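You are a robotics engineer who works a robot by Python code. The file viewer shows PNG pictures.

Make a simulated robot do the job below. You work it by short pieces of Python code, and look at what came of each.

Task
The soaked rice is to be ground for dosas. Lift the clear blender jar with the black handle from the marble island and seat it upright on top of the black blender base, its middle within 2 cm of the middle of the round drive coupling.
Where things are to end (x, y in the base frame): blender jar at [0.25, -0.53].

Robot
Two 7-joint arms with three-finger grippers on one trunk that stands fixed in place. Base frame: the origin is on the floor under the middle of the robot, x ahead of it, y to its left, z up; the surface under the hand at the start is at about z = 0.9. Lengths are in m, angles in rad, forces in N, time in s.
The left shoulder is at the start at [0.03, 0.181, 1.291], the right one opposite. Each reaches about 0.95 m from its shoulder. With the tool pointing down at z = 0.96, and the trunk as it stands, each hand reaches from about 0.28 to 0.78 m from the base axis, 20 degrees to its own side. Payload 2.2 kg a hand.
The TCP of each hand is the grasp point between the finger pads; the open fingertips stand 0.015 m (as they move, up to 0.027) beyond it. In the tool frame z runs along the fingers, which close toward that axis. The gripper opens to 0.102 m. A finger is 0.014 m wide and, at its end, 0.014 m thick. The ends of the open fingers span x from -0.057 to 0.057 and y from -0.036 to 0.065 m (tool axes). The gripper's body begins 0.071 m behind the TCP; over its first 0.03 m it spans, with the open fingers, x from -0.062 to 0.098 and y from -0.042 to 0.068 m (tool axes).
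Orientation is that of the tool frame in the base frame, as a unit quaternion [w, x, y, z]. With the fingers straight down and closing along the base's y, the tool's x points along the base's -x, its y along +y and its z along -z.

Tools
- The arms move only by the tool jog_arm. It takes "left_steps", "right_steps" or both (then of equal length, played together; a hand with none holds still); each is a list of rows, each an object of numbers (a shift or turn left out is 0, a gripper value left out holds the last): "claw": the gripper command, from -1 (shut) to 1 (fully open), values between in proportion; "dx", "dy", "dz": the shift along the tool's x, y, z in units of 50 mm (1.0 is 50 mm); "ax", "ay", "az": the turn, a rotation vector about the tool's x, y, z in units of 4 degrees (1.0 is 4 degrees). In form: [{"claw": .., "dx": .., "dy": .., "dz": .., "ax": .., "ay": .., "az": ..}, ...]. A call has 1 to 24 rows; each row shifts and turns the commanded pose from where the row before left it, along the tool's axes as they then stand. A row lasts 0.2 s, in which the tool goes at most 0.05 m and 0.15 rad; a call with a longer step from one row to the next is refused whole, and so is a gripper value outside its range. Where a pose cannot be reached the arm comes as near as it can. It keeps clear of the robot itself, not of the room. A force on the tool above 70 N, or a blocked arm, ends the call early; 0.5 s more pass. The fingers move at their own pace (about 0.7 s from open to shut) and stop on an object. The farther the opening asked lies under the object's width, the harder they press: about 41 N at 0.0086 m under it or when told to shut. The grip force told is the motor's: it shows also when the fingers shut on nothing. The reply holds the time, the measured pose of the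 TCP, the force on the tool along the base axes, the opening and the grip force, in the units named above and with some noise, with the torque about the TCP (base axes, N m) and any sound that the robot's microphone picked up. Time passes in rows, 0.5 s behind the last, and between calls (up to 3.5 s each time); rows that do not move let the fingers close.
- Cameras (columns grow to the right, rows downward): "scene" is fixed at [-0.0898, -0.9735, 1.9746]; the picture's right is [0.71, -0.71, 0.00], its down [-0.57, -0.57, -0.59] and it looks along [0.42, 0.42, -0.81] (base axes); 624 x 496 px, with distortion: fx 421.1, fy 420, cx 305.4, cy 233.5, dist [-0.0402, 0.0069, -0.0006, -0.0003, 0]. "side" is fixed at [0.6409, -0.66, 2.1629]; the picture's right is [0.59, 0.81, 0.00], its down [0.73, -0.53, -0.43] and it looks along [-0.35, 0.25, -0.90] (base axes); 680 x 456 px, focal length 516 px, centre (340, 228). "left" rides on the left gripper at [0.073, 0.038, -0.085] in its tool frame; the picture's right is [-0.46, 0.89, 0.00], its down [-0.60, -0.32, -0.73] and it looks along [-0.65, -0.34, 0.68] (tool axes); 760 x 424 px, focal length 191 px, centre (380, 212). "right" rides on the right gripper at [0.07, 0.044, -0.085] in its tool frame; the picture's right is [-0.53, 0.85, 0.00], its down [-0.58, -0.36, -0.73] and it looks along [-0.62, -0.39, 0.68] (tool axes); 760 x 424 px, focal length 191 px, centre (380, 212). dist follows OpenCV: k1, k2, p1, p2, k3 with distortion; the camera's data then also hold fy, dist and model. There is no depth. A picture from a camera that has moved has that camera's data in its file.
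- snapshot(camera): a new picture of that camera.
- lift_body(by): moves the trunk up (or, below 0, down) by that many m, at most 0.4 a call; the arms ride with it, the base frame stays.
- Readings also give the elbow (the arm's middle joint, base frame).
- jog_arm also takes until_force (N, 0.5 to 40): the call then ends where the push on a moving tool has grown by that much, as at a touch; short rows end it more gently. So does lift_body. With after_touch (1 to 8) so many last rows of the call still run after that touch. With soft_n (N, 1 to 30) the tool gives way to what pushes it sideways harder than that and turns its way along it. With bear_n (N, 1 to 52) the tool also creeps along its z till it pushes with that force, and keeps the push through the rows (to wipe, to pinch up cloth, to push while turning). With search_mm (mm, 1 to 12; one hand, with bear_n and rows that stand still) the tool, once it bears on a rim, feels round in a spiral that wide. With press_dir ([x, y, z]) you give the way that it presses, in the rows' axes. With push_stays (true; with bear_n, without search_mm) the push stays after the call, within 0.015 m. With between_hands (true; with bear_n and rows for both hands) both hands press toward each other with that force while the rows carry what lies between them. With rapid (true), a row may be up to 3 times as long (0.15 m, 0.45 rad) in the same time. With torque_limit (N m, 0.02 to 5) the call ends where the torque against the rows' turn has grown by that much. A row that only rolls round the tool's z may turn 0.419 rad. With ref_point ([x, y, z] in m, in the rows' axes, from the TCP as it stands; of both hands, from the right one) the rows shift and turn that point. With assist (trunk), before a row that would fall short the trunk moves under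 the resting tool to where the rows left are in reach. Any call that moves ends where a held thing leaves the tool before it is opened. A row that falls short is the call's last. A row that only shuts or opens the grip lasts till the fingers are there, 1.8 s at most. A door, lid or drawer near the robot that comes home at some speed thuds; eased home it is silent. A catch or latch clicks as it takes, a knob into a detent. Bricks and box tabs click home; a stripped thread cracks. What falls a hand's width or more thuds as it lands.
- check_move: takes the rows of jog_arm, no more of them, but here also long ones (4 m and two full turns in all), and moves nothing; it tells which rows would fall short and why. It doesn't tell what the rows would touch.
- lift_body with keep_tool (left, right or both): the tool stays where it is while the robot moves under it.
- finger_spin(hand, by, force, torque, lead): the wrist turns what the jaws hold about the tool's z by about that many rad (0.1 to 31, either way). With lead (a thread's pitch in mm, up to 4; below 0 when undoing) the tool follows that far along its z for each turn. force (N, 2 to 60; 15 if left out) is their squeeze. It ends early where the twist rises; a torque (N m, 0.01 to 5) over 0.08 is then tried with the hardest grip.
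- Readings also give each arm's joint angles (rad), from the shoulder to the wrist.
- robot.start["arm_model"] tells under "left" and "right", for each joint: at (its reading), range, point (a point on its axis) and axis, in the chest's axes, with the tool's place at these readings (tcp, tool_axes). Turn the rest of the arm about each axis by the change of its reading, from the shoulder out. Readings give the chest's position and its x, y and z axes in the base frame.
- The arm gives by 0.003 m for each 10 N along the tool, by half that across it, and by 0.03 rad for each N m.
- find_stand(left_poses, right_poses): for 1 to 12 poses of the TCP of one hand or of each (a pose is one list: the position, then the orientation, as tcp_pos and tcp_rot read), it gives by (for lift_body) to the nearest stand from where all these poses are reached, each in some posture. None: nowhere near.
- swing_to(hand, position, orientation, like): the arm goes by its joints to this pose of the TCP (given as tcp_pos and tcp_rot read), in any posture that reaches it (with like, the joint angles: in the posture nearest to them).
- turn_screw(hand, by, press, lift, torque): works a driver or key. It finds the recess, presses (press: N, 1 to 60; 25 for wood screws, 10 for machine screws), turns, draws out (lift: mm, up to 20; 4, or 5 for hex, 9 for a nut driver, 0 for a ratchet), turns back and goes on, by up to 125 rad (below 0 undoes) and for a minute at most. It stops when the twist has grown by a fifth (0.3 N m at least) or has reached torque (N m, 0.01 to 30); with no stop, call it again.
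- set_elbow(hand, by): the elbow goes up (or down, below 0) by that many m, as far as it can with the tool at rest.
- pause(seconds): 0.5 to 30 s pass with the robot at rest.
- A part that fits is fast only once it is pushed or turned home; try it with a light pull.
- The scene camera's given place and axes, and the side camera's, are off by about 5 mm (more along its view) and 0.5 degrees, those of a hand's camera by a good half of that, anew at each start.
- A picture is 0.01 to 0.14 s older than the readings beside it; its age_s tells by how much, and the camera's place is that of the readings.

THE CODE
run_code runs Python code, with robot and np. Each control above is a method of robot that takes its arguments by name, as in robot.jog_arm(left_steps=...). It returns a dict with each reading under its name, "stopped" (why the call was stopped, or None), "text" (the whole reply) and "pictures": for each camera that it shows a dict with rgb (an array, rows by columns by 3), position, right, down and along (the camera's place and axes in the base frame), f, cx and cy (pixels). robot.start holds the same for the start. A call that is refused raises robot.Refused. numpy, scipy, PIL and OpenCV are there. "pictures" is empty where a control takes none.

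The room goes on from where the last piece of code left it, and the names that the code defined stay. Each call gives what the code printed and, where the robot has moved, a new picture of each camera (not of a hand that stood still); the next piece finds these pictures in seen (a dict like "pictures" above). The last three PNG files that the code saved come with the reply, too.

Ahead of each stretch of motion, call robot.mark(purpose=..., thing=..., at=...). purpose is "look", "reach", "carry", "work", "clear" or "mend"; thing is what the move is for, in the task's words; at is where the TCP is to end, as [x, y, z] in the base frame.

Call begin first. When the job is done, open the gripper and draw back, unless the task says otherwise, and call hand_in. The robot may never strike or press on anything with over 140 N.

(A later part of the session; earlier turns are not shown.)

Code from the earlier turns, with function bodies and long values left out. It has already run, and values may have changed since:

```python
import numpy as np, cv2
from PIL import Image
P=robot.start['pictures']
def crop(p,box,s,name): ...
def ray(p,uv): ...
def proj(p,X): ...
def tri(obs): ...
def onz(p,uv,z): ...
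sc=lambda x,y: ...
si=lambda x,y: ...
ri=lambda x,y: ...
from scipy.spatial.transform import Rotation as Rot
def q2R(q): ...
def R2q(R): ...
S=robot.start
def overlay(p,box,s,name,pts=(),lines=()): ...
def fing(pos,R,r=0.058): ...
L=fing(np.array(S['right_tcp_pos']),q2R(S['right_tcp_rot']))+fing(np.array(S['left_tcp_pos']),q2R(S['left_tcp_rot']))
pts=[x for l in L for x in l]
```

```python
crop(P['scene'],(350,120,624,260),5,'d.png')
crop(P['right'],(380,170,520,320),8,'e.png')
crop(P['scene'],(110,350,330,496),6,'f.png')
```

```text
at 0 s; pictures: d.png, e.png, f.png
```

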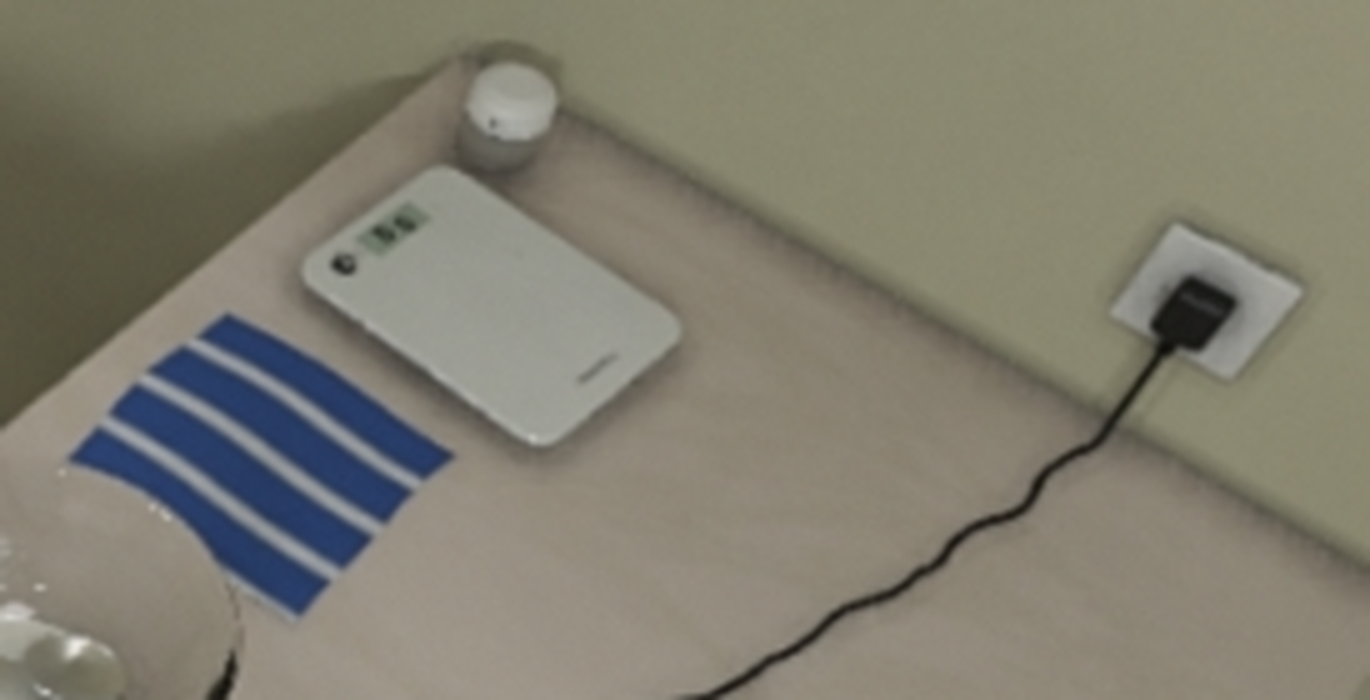

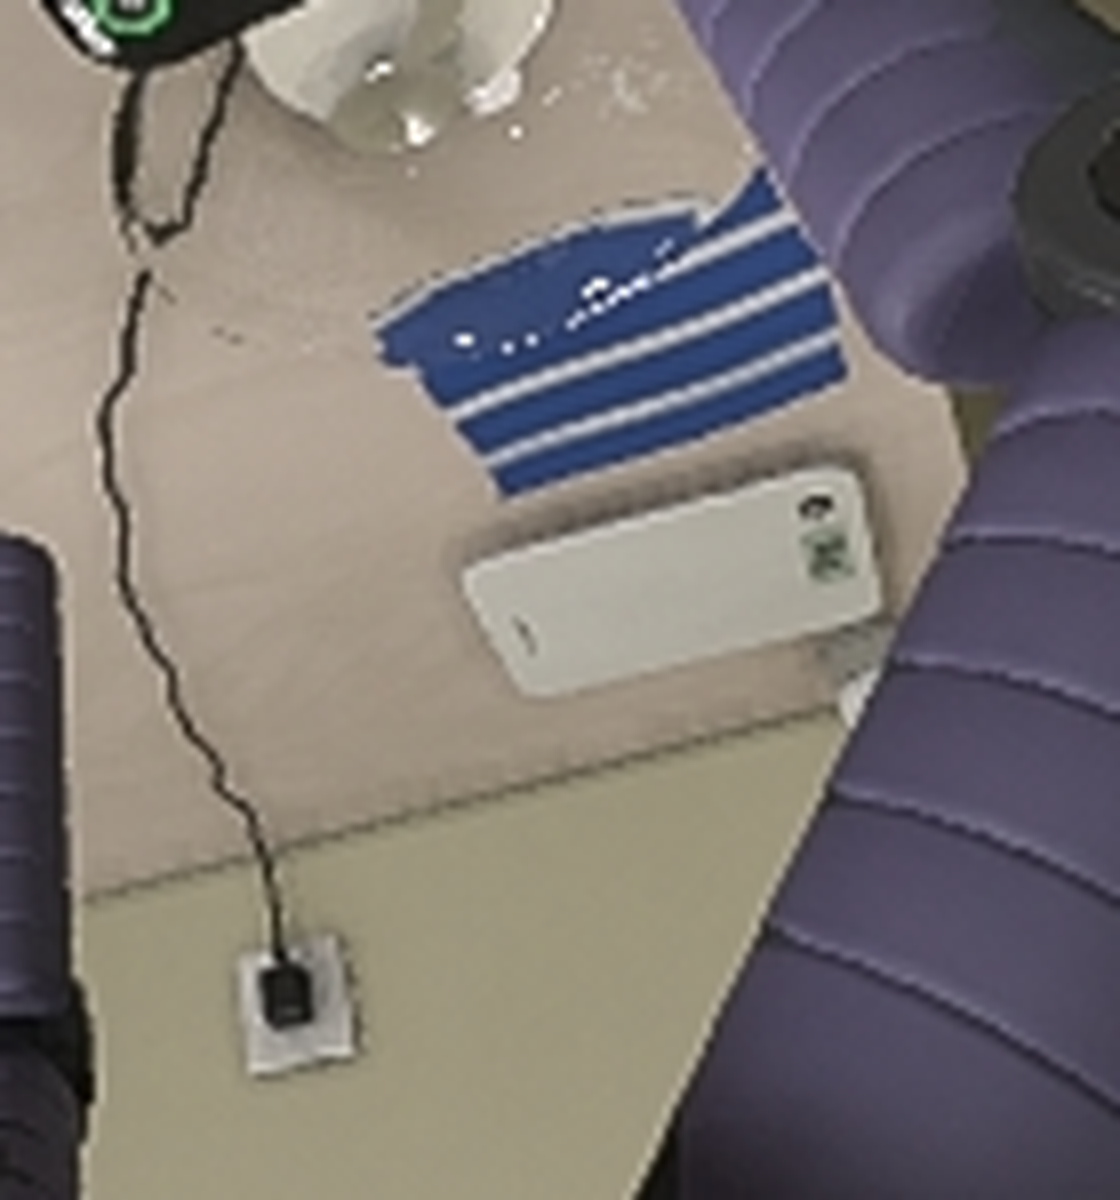

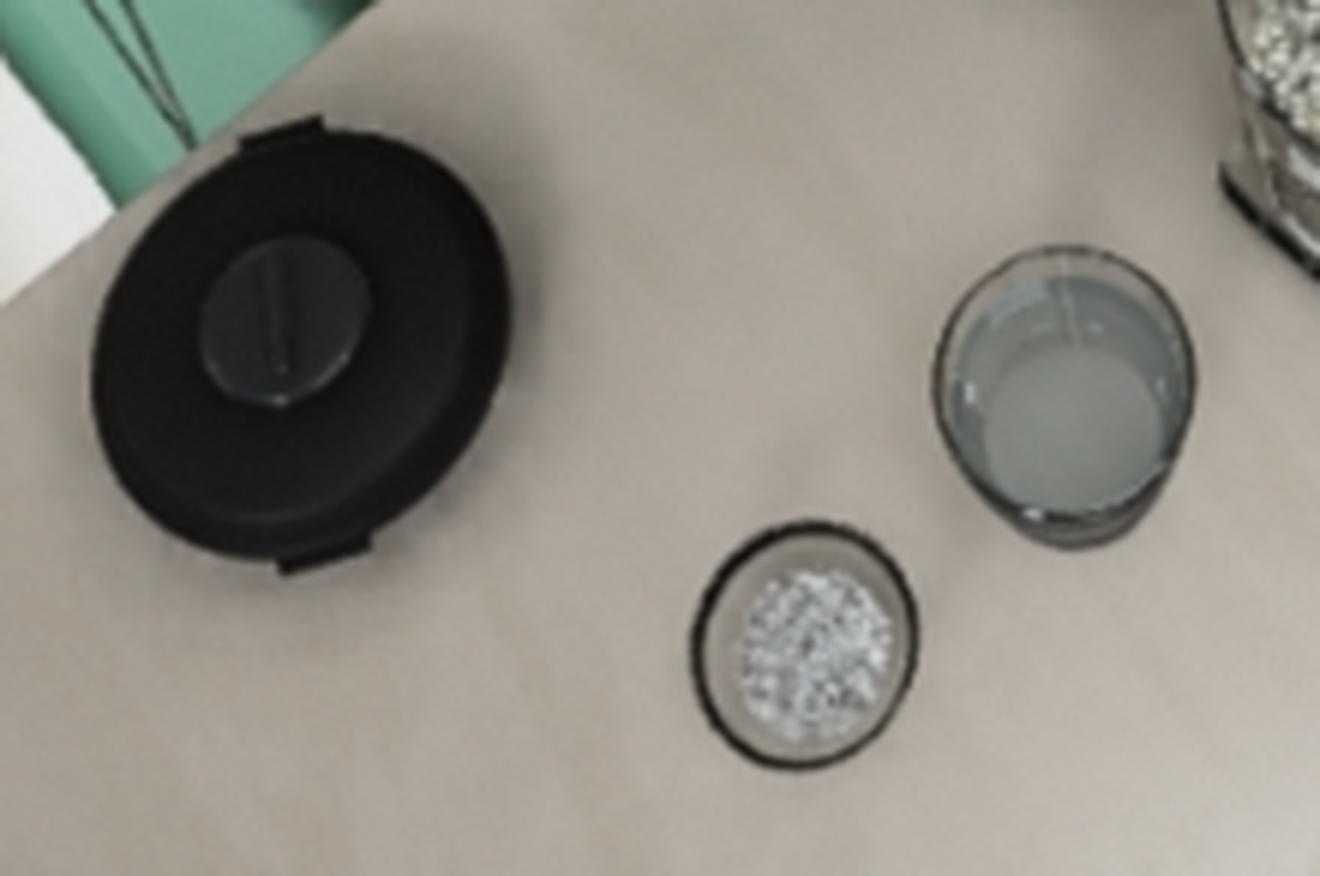

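```python
from scipy.optimize import least_squares
def cp(x0,y0,s): return lambda x,y:(x0+(x+.5)/s-.5,y0+(y+.5)/s-.5)
def corr(p,d):
    # d: shift (camera axes) and turn (camera axes)
    C=np.stack([p['right'],p['down'],p['along']],1)
    U,_,V=np.linalg.svd(C); C=U@V
    C2=C@Rot.from_rotvec(d[3:]).as_matrix()
    q=dict(p); q['position']=np.array(p['position'])+C@d[:3]; q['right'],q['down'],q['along']=C2.T
    return q
a5=cp(220,200,5);b5=cp(85,210,5);c4=cp(200,0,4);d5=cp(350,120,5);e8=cp(380,170,8);l3=cp(160,100,3);f6=cp(110,350,6)
pics={'scene':P['scene'],'side':P['side'],'right':P['right'],'left':P['left']}
camof={'scene':0,'side':1,'right':2,'left':3}
LM={
'coupling':{'scene':a5(293,300),'side':b5(1000,328),'right':c4(940,483)},
'red':{'scene':a5(347,532),'side':b5(732,360),'right':c4(646,472)},
'b1':{'scene':a5(386,497),'side':b5(762,404),'right':c4(680,522)},
'b2':{'scene':a5(424,465),'side':b5(791,449),'right':c4(710,567)},
'b3':{'scene':a5(460,433),'side':b5(821,494),'right':c4(738,608)},
'b4':{'scene':a5(496,401),'side':b5(851,540),'right':c4(763,645)},
'green':{'scene':a5(531,369),'side':b5(880,588),'right':c4(786,680)},
'p1':{'scene':a5(287,385),'side':b5(875,297),'right':c4(817,467)},
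'p2':{'scene':a5(405,282),'side':b5(972,436),'right':c4(893,620)},
'p3':{'scene':a5(184,284),'side':b5(1022,200),'right':c4(1013,345)},
'p4':{'scene':a5(297,192),'side':b5(1122,335)},
'scalebtn':{'scene':d5(344,264),'right':e8(816,507),'left':l3(456,373)},
'scalelogo':{'scene':d5(598,370),'right':e8(525,636),'left':l3(387,422)},
'towel1':{'scene':d5(226,313),'right':e8(849,376),'left':l3(438,321)},
'towel2':{'scene':d5(456,456),'right':e8(505,499),'left':l3(343,366)},
'sock1':{'scene':d5(1176,222),'right':e8(357,1058)},
'sock2':{'scene':d5(1304,291),'right':e8(251,1078)},
'glass':{'scene':f6(1065,383),'side':b5(288,333),'right':c4(132,279)},
'salt':{'scene':f6(805,645),'side':b5(270,187)},
}
TP={'r':(np.array(S['right_tcp_pos']),q2R(S['right_tcp_rot'])),'l':(np.array(S['left_tcp_pos']),q2R(S['left_tcp_rot']))}
FO=[('scene','r',210,cp(175,105,6)(677,770),.5),('scene','r',330,cp(175,105,6)(434,960),.5),
('scene','l',210,cp(180,0,10)(725,364),.5),('scene','l',330,cp(180,0,10)(451,500),.5),
('side','r',90,cp(145,100,7)(724,660),.5),('side','r',210,cp(145,100,7)(534,975),.5),
('side','l',330,cp(565,110,8)(115,672),.5),('side','l',210,cp(565,110,8)(458,995),.5),
('right','r',330,l3(354,168),1.5),('right','r',210,l3(658,432),1),('right','r',90,l3(930,148),1.5),
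('left','l',330,l3(394,160),1.5),('left','l',210,l3(655,437),1),('left','l',90,l3(943,180),1.5)]
def bundle():
    names=list(LM)
    X0=np.array([tri([(pics[c],uv) for c,uv in LM[n].items()])[0] for n in names])
    sig=np.array([[.005,.005,.008]+[.008]*3]*2+[[.003,.003,.004]+[.005]*3]*2)
    def res(v):
        D=v[:24].reshape(4,6); fr,fz=v[24:26]; X=v[26:].reshape(-1,3)
        C={k:corr(p,D[camof[k]]) for k,p in pics.items()}
        r=[(D/sig).ravel(),[(fr-.058)/.001,(fz-.008)/.002]]
        for i,n in enumerate(names):
            w=1.0 if n in('glass','salt') or n.startswith('sock') or n.startswith('tow') else .5
            for c,uv in LM[n].items(): r.append((proj(C[c],X[i])[0]-uv)/w)
        for c,h,a,uv,w in FO:
            pos,R=TP[h]; Y=pos+R@np.array([fr*np.cos(np.radians(a)),fr*np.sin(np.radians(a)),fz])
            r.append((proj(C[c],Y)[0]-uv)/w)
        return np.concatenate(r)
    o=least_squares(res,np.r_[np.zeros(24),.058,.008,X0.ravel()],loss='soft_l1',x_scale=.01)
    print('rms',np.sqrt(np.mean(o.fun**2)),'max',np.abs(o.fun).max(),o.x[24:26])
    return o.x[:24].reshape(4,6),dict(zip(names,o.x[26:].reshape(-1,3)))
D,XL=bundle()
np.set_printoptions(precision=4,suppress=True)
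print(D)
for k,v in XL.items(): print(k,v)
C={k:corr(p,D[camof[k]]) for k,p in pics.items()}
a9=cp(300,300,9);b9=cp(90,280,9);c8=cp(230,85,8)
rimobs={'scene':[a9(*u) for u in [(350,110),(440,98),(560,120),(680,195),(750,295),(782,420),(765,545),(700,650),(590,718),(460,740),(340,710),(220,635),(150,545),(120,410)]],
'side':[b9(*u) for u in [(740,97),(630,79),(520,98),(400,160),(300,270),(250,380),(238,480),(262,590),(330,678),(440,738),(730,700),(830,620),(905,510)]],
'right':[c8(*u) for u in [(122,660),(140,595),(190,535),(812,850),(780,935),(690,1008)]]}
def fitrim(C,rimobs,x0):
    def res(v):
        r=[]
        for c,L in rimobs.items():
            for uv in L:
                o,d=ray(C[c],uv); X=o+d*(v[2]-o[2])/d[2]; r.append(np.hypot(*(X[:2]-v[:2]))-v[3])
        return np.array(r)
    o=least_squares(res,x0); return o.x,np.abs(o.fun).max()
print('rim',fitrim(C,rimobs,[.2,-.8,1.15,.07]))
T2=lambda u,v:tri([(C['scene'],a9(*u)),(C['side'],b9(*v))])
print('spout',T2((165,155),(905,155)))
print('handle bottom',T2((732,900),(420,842)))
print('handle corner',T2((860,795),(160,780)))
print('black start, +x top',T2((835,672),(235,705)))
print('black start, -x top',T2((775,725),(205,670)))
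```

```text
rms 0.3650334927028729 max 1.8650419140719452 [0.05784252 0.00788397]
[[-0.0011 -0.0016 -0.0078 -0.0024  0.0008  0.0012]
 [-0.002   0.0022 -0.0063  0.0009 -0.0022 -0.003 ]
 [ 0.0014 -0.0016  0.0031 -0.0026  0.0093  0.001 ]
 [-0.0016  0.     -0.0011  0.0009  0.0008 -0.0004]]
coupling [ 0.2533 -0.5337  1.1072]
red [ 0.1907 -0.6368  1.0903]
b1 [ 0.2161 -0.6366  1.0904]
b2 [ 0.241  -0.6368  1.0899]
b3 [ 0.2658 -0.6367  1.0897]
b4 [ 0.2905 -0.6367  1.0893]
green [ 0.3154 -0.637   1.0894]
p1 [ 0.2151 -0.5722  1.1211]
p2 [ 0.2924 -0.5723  1.1217]
p3 [ 0.215  -0.4965  1.1231]
p4 [ 0.2922 -0.4954  1.1225]
scalebtn [ 0.9178 -0.5209  0.9223]
scalelogo [ 0.9601 -0.7003  0.922 ]
towel1 [ 0.8366 -0.4837  0.9055]
towel2 [ 0.8431 -0.6702  0.9053]
sock1 [ 1.182  -0.9287  1.0688]
sock2 [ 1.1823 -1.0103  1.0679]
glass [ 0.0288 -0.7956  1.0251]
salt [-0.0904 -0.779   0.9455]
rim (array([ 0.2028, -0.8094,  1.1425,  0.077 ]), np.float64(0.0019883778049056))
spout (array([ 0.1967, -0.7228,  1.153 ]), [0.0003, 0.0003])
handle bottom (array([ 0.2096, -0.9168,  0.9832]), [0.0001, 0.0001])
handle corner (array([ 0.2097, -0.9306,  1.1101]), [0.0006, 0.0006])
black start, +x top (array([ 0.2165, -0.9074,  1.1365]), [0.0034, 0.0034])
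black start, -x top (array([ 0.2015, -0.9079,  1.1296]), [0.0, 0.0])
at 0 s; pictures: none, as the robot has not moved
```

```python
def avg(cam,n=6):
    out=[robot.snapshot(camera=cam) for _ in range(n)]
    ps=[o['pictures'][cam] for o in out]
    q=dict(ps[-1]); q['rgb']=np.mean([p['rgb'].astype(float) for p in ps],0).round().astype(np.uint8); return q
for k in ('scene','side'):
    C[k]=corr(avg(k),D[camof[k]])
JC=np.array([.2028,-.8094,0])
def handle_rings(v,JC=JC,ne=3.):
    yaw,r0,zb,rc,rad,rb,zbot,w,t=v
    er=np.array([np.sin(yaw),-np.cos(yaw),0]);et=np.array([np.cos(yaw),np.sin(yaw),0]);ez=np.array([0,0,1.])
    path=[(r0,zb,0,1)]
    for a in np.linspace(0,np.pi/2,7): path.append((rc-rad+rad*np.sin(a),zb-rad+rad*np.cos(a),np.sin(a),np.cos(a)))
    path.append((rb,zbot,1,0))
    an=np.linspace(0,2*np.pi,24,endpoint=False)
    cx=np.sign(np.cos(an))*np.abs(np.cos(an))**(2/ne);cy=np.sign(np.sin(an))*np.abs(np.sin(an))**(2/ne)
    return [JC+r*er+z*ez+np.outer(cx*w/2,et)+np.outer(cy*t/2,nr*er+nz*ez) for r,z,nr,nz in path]
def render(p,box,rings,s=8):
    m=np.zeros(((box[3]-box[1])*s,(box[2]-box[0])*s),np.uint8)
    U=[((proj(p,r)-np.array(box[:2])+.5)*s-.5) for r in rings]
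    for a,b in zip(U[:-1],U[1:]):
        h=cv2.convexHull(np.round(np.vstack([a,b])*16).astype(np.int32)); cv2.fillConvexPoly(m,h,255,cv2.LINE_AA,4)
    return m
boxes={'scene':(368,368,410,412),'side':(96,348,150,386)}
tg={}
for k,b in boxes.items():
    g=C[k]['rgb'][b[1]:b[3],b[0]:b[2]].astype(float).mean(2)
    bg=np.median(np.r_[g[-1],g[:,0]]); tg[k]=np.clip((bg-15-g)/(bg-15-65),0,1)
def hres(v):
    r=[]
    for k,b in boxes.items():
        m=render(C[k],b,handle_rings(v[:9],ne=v[9]))
        m=cv2.resize(m.astype(np.float32)/255,(b[2]-b[0],b[3]-b[1]),interpolation=cv2.INTER_AREA)
        r.append(cv2.GaussianBlur(m-tg[k].astype(np.float32),(0,0),.7).ravel())
    return np.concatenate(r).astype(float)
def jac(v):
    J=[]
    for i in range(len(v)):
        e=np.zeros(len(v)); e[i]={0:.005,9:.1}.get(i,.0005); J.append((hres(v+e)-hres(v-e))/(2*e[i]))
    return np.array(J).T
o=least_squares(hres,[.066,.098,1.122,.12,.015,.108,.978,.021,.024,3],jac=jac,x_scale=[.02]+[.002]*8+[.5],loss='soft_l1',f_scale=.3)
HV=o.x;print(HV,o.cost)
rings=handle_rings(HV[:9],ne=HV[9])
LL=[np.vstack([r,r[:1]]) for r in rings]+[np.array([r[i] for r in rings]) for i in (0,6,12,18)]
def foot(c,yaw,h,z): 
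    R=Rot.from_rotvec([0,0,yaw]).as_matrix(); return np.array([[c[0],c[1],z]])+np.array([[h,h,0],[-h,h,0],[-h,-h,0],[h,-h,0],[h,h,0]])@R.T
an=np.linspace(0,2*np.pi,60)
circ=lambda c,r,z:np.c_[c[0]+r*np.cos(an),c[1]+r*np.sin(an),np.full(60,z)]
LL+=[foot(JC,HV[0],.055,.903),circ(JC,.077,1.1425)]
overlay(C['scene'],(300,300,420,420),9,'a.png',[],LL)
overlay(C['side'],(90,280,230,390),9,'b.png',[],LL)
overlay(C['right'],(230,85,360,220),8,'c.png',[],LL)
```

```text
[0.0706 0.0987 1.1217 0.1225 0.019  0.1075 0.9803 0.0257 0.0247 2.1237] 35.67251370958132
at 0 s; pictures: a.png, b.png, c.png
```

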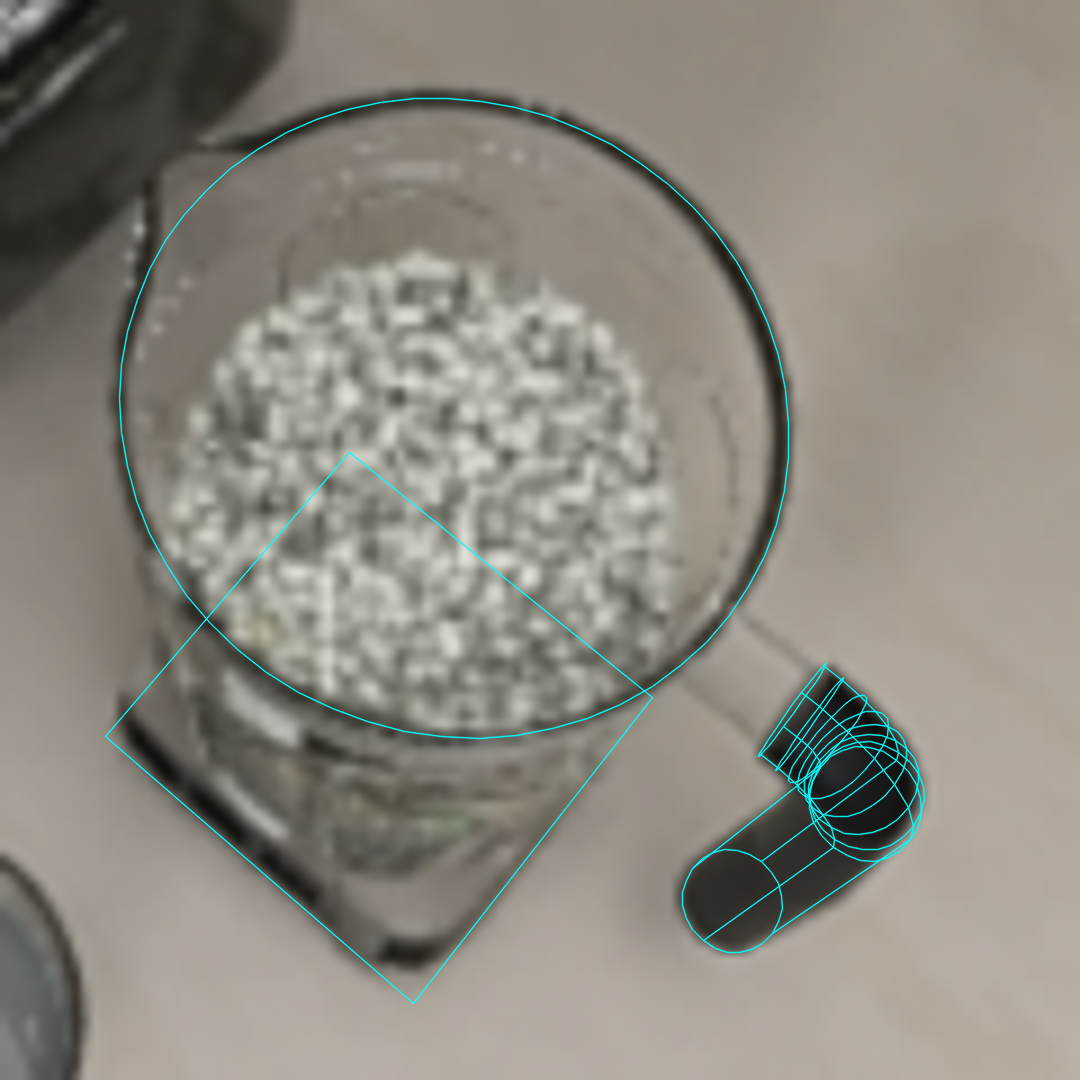

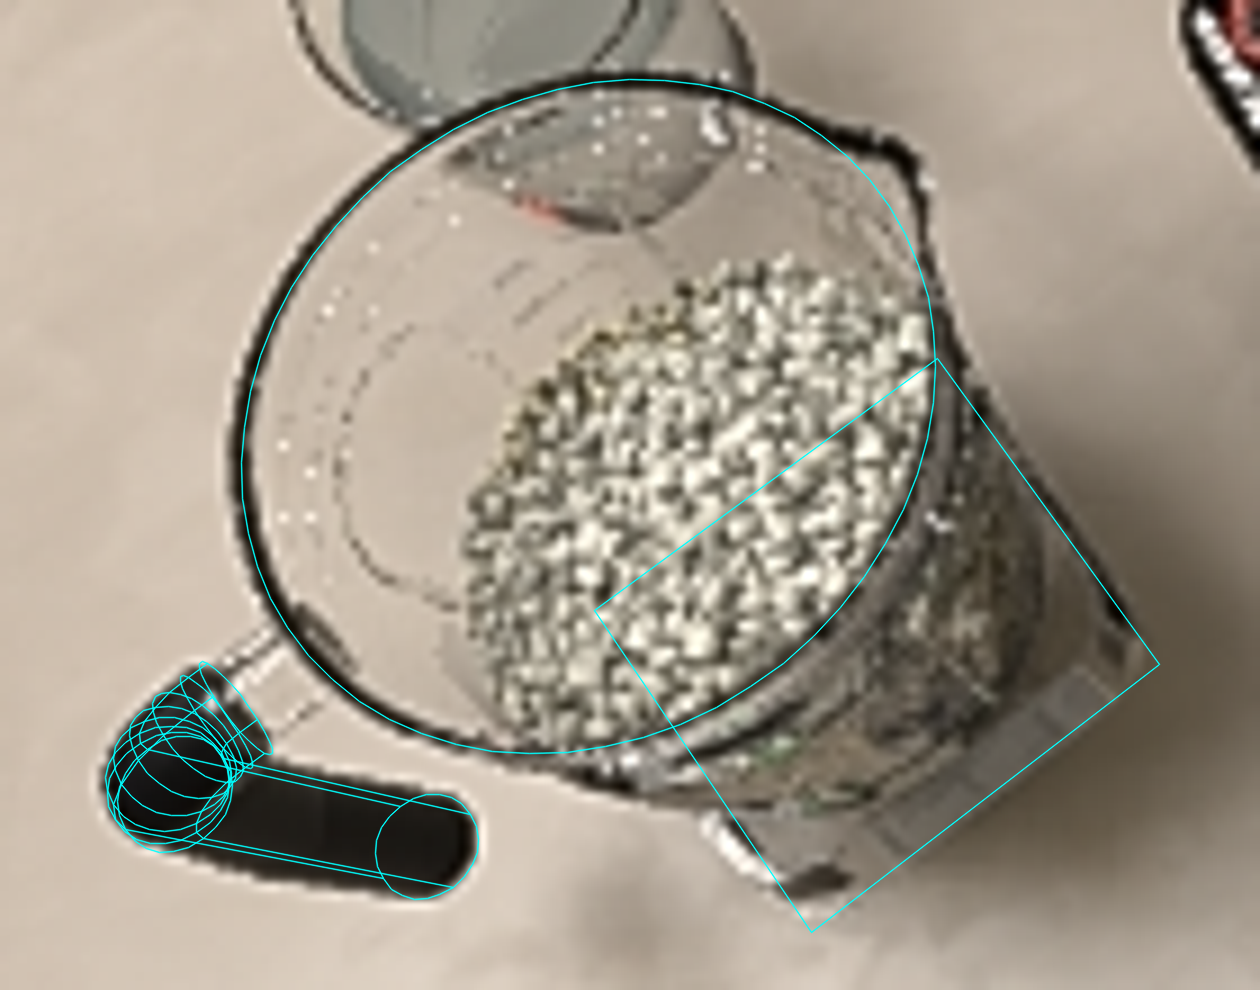

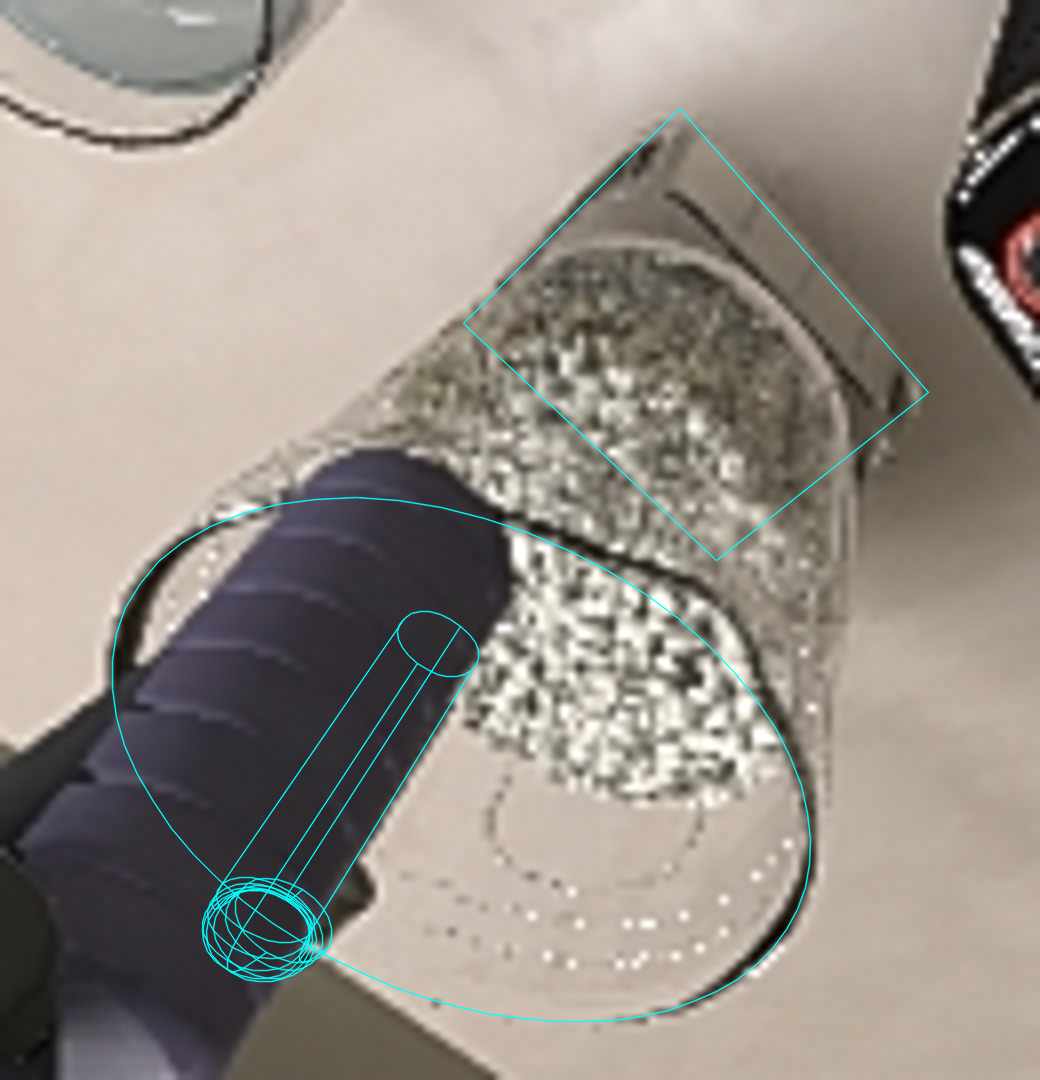

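```python
YAW=0.068
er=np.array([np.sin(YAW),-np.cos(YAW),0]);et=np.array([np.cos(YAW),np.sin(YAW),0]);ez=np.array([0,0,1.])
def graspR(a,phi,roll=0):
    a,phi=np.radians([a,phi])
    z=np.array([np.cos(a)*np.cos(phi),-np.sin(a)*np.cos(phi),-np.sin(phi)])
    inn=np.array([np.sin(a),np.cos(a),0]); up=np.cross(z,inn)
    r=np.radians(roll); inn,up=inn*np.cos(r)+up*np.sin(r),up*np.cos(r)-inn*np.sin(r)
    # finger at 210 deg points to the jar; camera (30 deg) is on the outer side
    c,s=np.cos(np.radians(210)),np.sin(np.radians(210))
    x=c*inn-s*up; y=np.cross(z,x)
    return np.stack([x,y,z],1),inn,up
def hand_pts(Rf):
    dz=np.sqrt(.057**2-(Rf+.008-.028)**2)-np.sqrt(.057**2-.038**2)
    dz=min(dz,.012); out=[]
    for a in (90,210,330):
        c=np.array([np.cos(np.radians(a)),np.sin(np.radians(a)),0])
        for z in np.linspace(-.028,.008,8): out.append((*(c*Rf+[0,0,z+dz]),.007,0))
        k=c*(Rf+.008)+[0,0,-.03+dz]; b=c*.028+[0,0,-.073]
        for t in np.linspace(0,1,6): out.append((*(k+(b-k)*t),.008,1))
    for z in np.linspace(-.071,-.13,5):
        for a in np.linspace(0,2*np.pi,36,endpoint=False): out.append((.042*np.cos(a),.042*np.sin(a),z,0,2))
    return np.array(out)
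def jar_clear(pos,R,Rf):
    H=hand_pts(Rf); X=pos+H[:,:3]@R.T
    rr=np.hypot(X[:,0]-JC[0],X[:,1]-JC[1]); z=X[:,2]
    d=rr-(.079-(1.143-np.minimum(z,1.143))*.125); d=np.where(z>1.146,np.hypot(np.maximum(d,0),z-1.146),d)-H[:,3]
    return np.array([d[H[:,4]==i].min() for i in range(3)])
def grasp_pos(R,inn,zc=1.092,deep=.006,off=.007):
    return JC+.1215*er+zc*ez-off*inn-deep*R[:,2]
sh=np.array([.0296,-.1813,1.290])
for phi in (5,10,15,20,30):
  for a in (10,13,16,19):
    R,inn,up=graspR(a,phi); p=grasp_pos(R,inn); w=p-.2285*R[:,2]
    print(phi,a,'wrist',w,'hor %.3f'%np.hypot(*(w-sh)[:2]),'now %.3f'%np.linalg.norm(w-sh),jar_clear(p,R,.035),jar_clear(p,R,.026))
def row_to(p0,R0,p1,R1,claw=None):
    d=R0.T@(p1-p0)/.05; r=Rot.from_matrix(R0.T@R1).as_rotvec()/np.radians(4)
    o=dict(zip(('dx','dy','dz','ax','ay','az'),map(float,np.r_[d,r])))
    if claw is not None:o['claw']=float(claw)
    return o
p0,R0=TP['r']
for phi,a in ((15,10),(15,13),(15,16),(20,16),(20,19)):
    R,inn,up=graspR(a,phi); p=grasp_pos(R,inn)
    print(phi,a,robot.find_stand(right_poses=[list(map(float,p))+R2q(R)])['text'])
    print(robot.check_move(right_steps=[row_to(p0,R0,p,R)])['text'])
```

```text
5 10 wrist [-0.0202 -0.8969  1.1124] hor 0.717 now 0.739 [0.0104 0.0012 0.0215] [0.0193 0.0102 0.0215]
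5 13 wrist [-0.0181 -0.8849  1.1124] hor 0.705 now 0.727 [0.0094 0.0002 0.0171] [0.0183 0.0091 0.0171]
5 16 wrist [-0.0154 -0.873   1.1124] hor 0.693 now 0.716 [ 0.0085 -0.0007  0.0127] [0.0173 0.0077 0.0127]
5 19 wrist [-0.0121 -0.8612  1.1124] hor 0.681 now 0.704 [ 0.0078 -0.0014  0.0084] [0.0165 0.006  0.0084]
10 10 wrist [-0.0176 -0.8974  1.1327] hor 0.718 now 0.735 [0.0102 0.001  0.0199] [0.0191 0.01   0.0199]
10 13 wrist [-0.0155 -0.8855  1.1327] hor 0.706 now 0.723 [ 0.0092 -0.      0.0156] [0.0181 0.0089 0.0156]
10 16 wrist [-0.0129 -0.8737  1.1327] hor 0.694 now 0.711 [ 0.0084 -0.0009  0.0113] [0.0172 0.0073 0.0113]
10 19 wrist [-0.0096 -0.8621  1.1327] hor 0.682 now 0.700 [ 0.0076 -0.0016  0.007 ] [0.0163 0.0057 0.007 ]
15 10 wrist [-0.0132 -0.8982  1.1527] hor 0.718 now 0.731 [0.01   0.0008 0.0181] [0.0189 0.0097 0.0181]
15 13 wrist [-0.0112 -0.8865  1.1527] hor 0.706 now 0.720 [ 0.009  -0.0002  0.0139] [0.0179 0.0087 0.0139]
15 16 wrist [-0.0086 -0.8749  1.1527] hor 0.695 now 0.708 [ 0.0082 -0.0011  0.0097] [0.017  0.007  0.0097]
15 19 wrist [-0.0054 -0.8635  1.1527] hor 0.683 now 0.697 [ 0.0075 -0.0017  0.0056] [0.0162 0.0053 0.0056]
20 10 wrist [-0.0072 -0.8992  1.1722] hor 0.719 now 0.728 [0.0098 0.0006 0.016 ] [0.0187 0.0095 0.016 ]
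20 13 wrist [-0.0052 -0.8879  1.1722] hor 0.707 now 0.717 [ 0.0089 -0.0004  0.0121] [0.0178 0.0084 0.0121]
20 16 wrist [-0.0027 -0.8766  1.1722] hor 0.696 now 0.706 [ 0.0081 -0.0012  0.008 ] [0.0169 0.0067 0.008 ]
20 19 wrist [ 0.0004 -0.8655  1.1722] hor 0.685 now 0.695 [ 0.0075 -0.0019  0.004 ] [0.0161 0.0048 0.004 ]
30 10 wrist [ 0.0098 -0.9022  1.2092] hor 0.721 now 0.726 [0.0095 0.0002 0.0117] [0.0185 0.0092 0.0117]
30 13 wrist [ 0.0116 -0.8918  1.2092] hor 0.711 now 0.715 [ 0.0087 -0.0006  0.0082] [0.0176 0.0078 0.0082]
30 16 wrist [ 0.0139 -0.8814  1.2092] hor 0.700 now 0.705 [ 0.0081 -0.0012  0.0046] [0.0168 0.0062 0.0046]
30 19 wrist [ 0.0168 -0.8711  1.2092] hor 0.690 now 0.695 [ 0.0075 -0.0021  0.0009] [0.0161 0.0041 0.0009]
15 10 by: None
right hand would fall short: row 1 (row 1: joint 3, 7 at its end (1 is at the shoulder); short by 0.179 m and 0.908 rad; the last pose is in reach with the trunk moved by -0.05 m; with assist the robot looks for a place from which the rows are in reach)
15 13 by: None
right hand would fall short: row 1 (row 1: joint 3, 7 at its end (1 is at the shoulder); short by 0.177 m and 0.908 rad; another posture of the arm reaches the last pose; with assist the robot looks for a place from which the rows are in reach)
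15 16 by: None
right hand would fall short: row 1 (row 1: joint 3, 7 at its end (1 is at the shoulder); short by 0.172 m and 0.873 rad; another posture of the arm reaches the last pose; with assist the robot looks for a place from which the rows are in reach)
20 16 by: None
right hand would fall short: row 1 (row 1: joint 3, 7 at its end (1 is at the shoulder); short by 0.161 m and 0.803 rad; another posture of the arm reaches the last pose; with assist the robot looks for a place from which the rows are in reach)
20 19 by: -0.1
right hand would fall short: row 1 (row 1: joint 3, 7 at its end (1 is at the shoulder); short by 0.158 m and 0.768 rad; another posture of the arm reaches the last pose; with assist the robot looks for a place from which the rows are in reach)
at 0 s; pictures: scene, side
```

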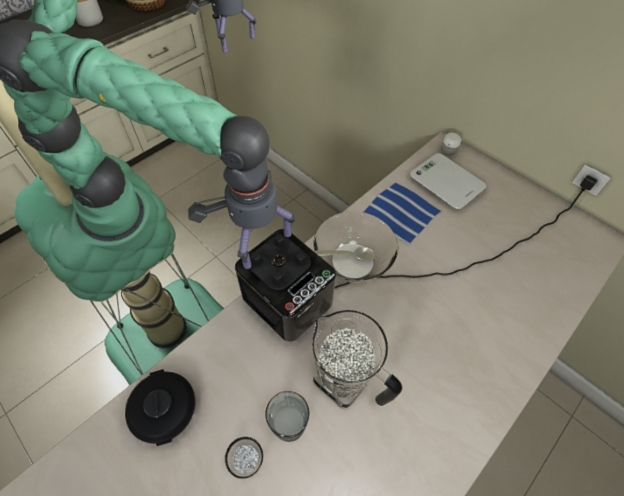

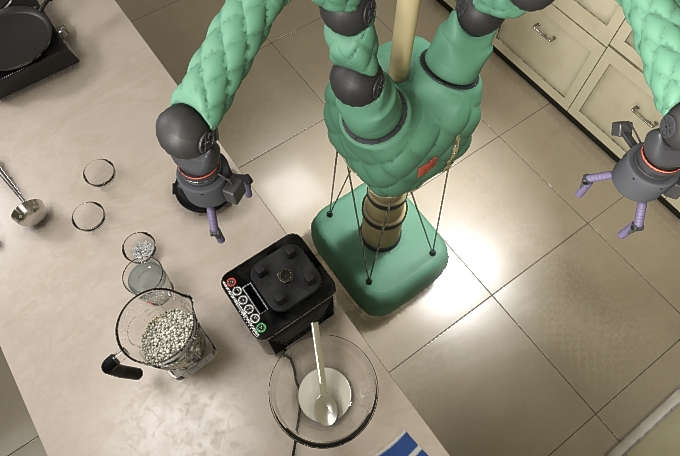

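```python
AM=S['arm_model']['right']; q0=np.array(AM['at']); rng=np.array(AM['range'])
CH=np.array(S['chest position']); CA=np.array(S['chest axes']).T
def fk(q,dz=0):
    R=np.eye(3);t=np.zeros(3);J=[]
    for i in range(7):
        a=np.array(AM['axis'][i]);a=a/np.linalg.norm(a);p=np.array(AM['point'][i])
        J.append(R@p+t)
        Ri=Rot.from_rotvec(a*(q[i]-q0[i])).as_matrix()
        t=R@(p-Ri@p)+t;R=R@Ri
    W=lambda x:CH+CA@x+[0,0,dz]
    return W(R@np.array(AM['tcp'])+t),CA@R@np.array(AM['tool_axes']).T,np.array([W(j) for j in J])
print(fk(q0)[:2])
def ik(p,R,qs,dz=0,lim=True):
    def res(q):
        a,b,_=fk(q,dz); return np.r_[(a-p)*10,Rot.from_matrix(b@R.T).as_rotvec()*3,(q-qs)*.003]
    b=rng.copy()
    if not lim:b[6]=[-9,9]
    o=least_squares(res,np.clip(qs,b[:,0]+1e-3,b[:,1]-1e-3),bounds=(b[:,0],b[:,1]))
    return o.x,np.linalg.norm(o.fun[:3])/10,np.linalg.norm(o.fun[3:6])/3
Rz=lambda d:Rot.from_rotvec([0,0,np.radians(d)]).as_matrix()
for k in (0,120,-120):
    R,inn,up=graspR(15,15); p=grasp_pos(R,inn); R=R@Rz(k)
    cam=R@np.array([.07,.044,-.085])
    q,e1,e2=ik(p,R,q0,0,False)
    print(k,'cam rel',cam,'q',q,round(e1,4),round(e2,4),'elbow',fk(q)[2][3],'turn',np.degrees(Rot.from_matrix(R0.T@R).magnitude()))
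    print(robot.check_move(right_steps=[row_to(p0,R0,p,R)])['text'])
```

```text
(array([ 0.1628, -0.5862,  1.3472]), array([[-1.    , -0.    ,  0.0011],
       [ 0.    ,  1.    , -0.0006],
       [-0.0011, -0.0006, -1.    ]]))
0 cam rel [-0.1015 -0.0583  0.019 ] q [ 1.6264  1.1492 -0.0295  0.5998 -1.6918 -1.275  -0.9743] 0.0 0.0 elbow [ 0.0098 -0.5576  1.2846] turn 122.34593781093416
right hand would fall short: row 1 (row 1: joint 3, 7 at its end (1 is at the shoulder); short by 0.172 m and 0.873 rad; another posture of the arm reaches the last pose; with assist the robot looks for a place from which the rows are in reach)
120 cam rel [-0.0854  0.0684 -0.0456] q [ 1.6264  1.1187  0.0549  0.532   1.4457  1.2766 -2.0072] 0.0 0.0 elbow [ 0.0098 -0.5558  1.2801] turn 76.39529310271742
every row is in reach
-120 cam rel [-0.051   0.0537  0.0926] q [ 1.6264  1.1475 -0.0251  0.5969  1.4498  1.2749  0.073 ] 0.0 0.0 elbow [ 0.0098 -0.5575  1.2844] turn 144.63822631066884
every row is in reach
at 0 s; pictures: scene, side
```

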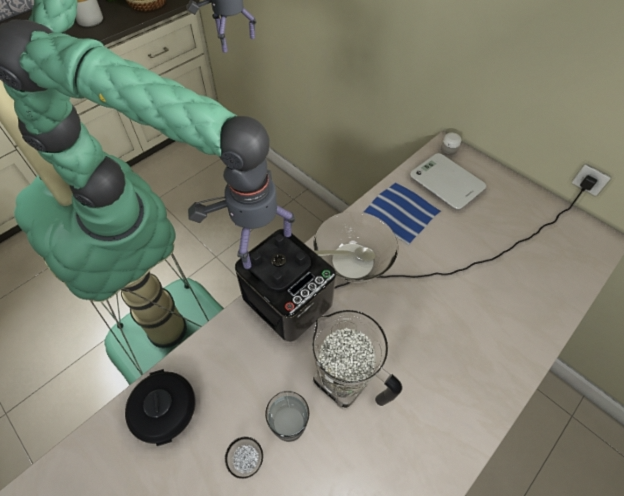

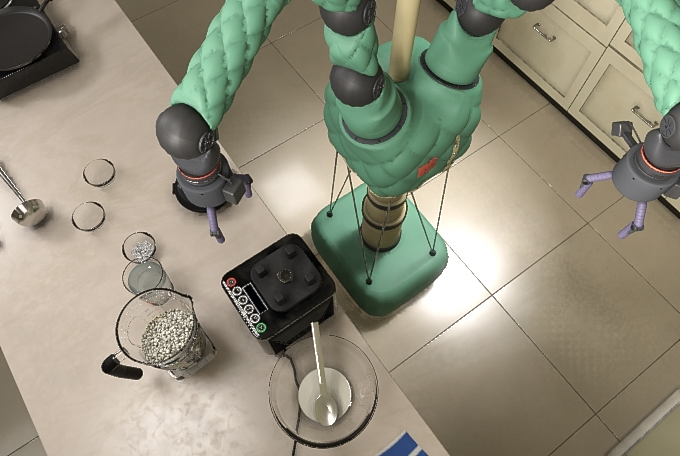

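```python
riceobs={'scene':[a9(*u) for u in [(175,500),(205,400),(260,320),(330,275),(420,258),(520,285),(600,330),(650,420),(672,510)]],
'side':[b9(*u) for u in [(465,560),(485,480),(530,400),(600,335),(690,290),(780,262),(870,280),(470,640),(500,715)]],
'right':[c8(*u) for u in [(470,720),(550,775),(640,800),(730,795)]]}
print('rice',fitrim(C,riceobs,[.2,-.8,1.09,.07]))
# wall silhouettes: closest approach of each ray to the jar axis
def sil(p,uv,c=JC):
    o,d=ray(p,uv)
    best=[]
    t=np.linspace(0.1,1.6,6000);X=o+t[:,None]*d
    r=np.hypot(X[:,0]-c[0],X[:,1]-c[1]); g=r-(X[:,2]-1.143)*.125
    i=g.argmin(); return round(X[i,2],3),round(r[i],4)
for u in [(862,480),(855,560),(845,650),(835,740),(828,800),(520,268),(450,328),(390,382),(300,445),(215,500)]: print('hand',u,sil(C['right'],c8(*u)))
for u in [(150,600),(175,700),(200,765),(650,700),(610,760)]: print('scene',u,sil(C['scene'],a9(*u)))
for u in [(700,805),(620,790),(520,765),(990,410),(1030,510)]: print('side',u,sil(C['side'],b9(*u)))
C['right']=corr(avg('right'),D[2])
crop(C['right'],(235,90,355,220),9,'c.png')
im=C['side']['rgb'][280:390,105:230]; Image.fromarray(im).resize((1250,1100),Image.BICUBIC).save('b.png')
```

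```text
rice (array([ 0.2116, -0.8059,  1.0554,  0.0634]), np.float64(0.004423360068182135))
hand (862, 480) (np.float64(0.965), np.float64(0.0639))
hand (855, 560) (np.float64(1.012), np.float64(0.0686))
hand (845, 650) (np.float64(1.058), np.float64(0.0726))
hand (835, 740) (np.float64(1.098), np.float64(0.0761))
hand (828, 800) (np.float64(1.122), np.float64(0.0781))
hand (520, 268) (np.float64(0.958), np.float64(0.0582))
hand (450, 328) (np.float64(1.009), np.float64(0.0628))
hand (390, 382) (np.float64(1.046), np.float64(0.0657))
hand (300, 445) (np.float64(1.091), np.float64(0.0718))
hand (215, 500) (np.float64(1.125), np.float64(0.0772))
scene (150, 600) (np.float64(1.069), np.float64(0.0721))
scene (175, 700) (np.float64(0.982), np.float64(0.0634))
scene (200, 765) (np.float64(0.914), np.float64(0.0541))
scene (650, 700) (np.float64(1.091), np.float64(0.0712))
scene (610, 760) (np.float64(1.038), np.float64(0.0681))
side (700, 805) (np.float64(0.997), np.float64(0.0625))
side (620, 790) (np.float64(1.053), np.float64(0.0692))
side (520, 765) (np.float64(1.116), np.float64(0.0755))
side (990, 410) (np.float64(1.026), np.float64(0.0651))
side (1030, 510) (np.float64(0.943), np.float64(0.0545))
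at 0 s; pictures: c.png, b.png
```

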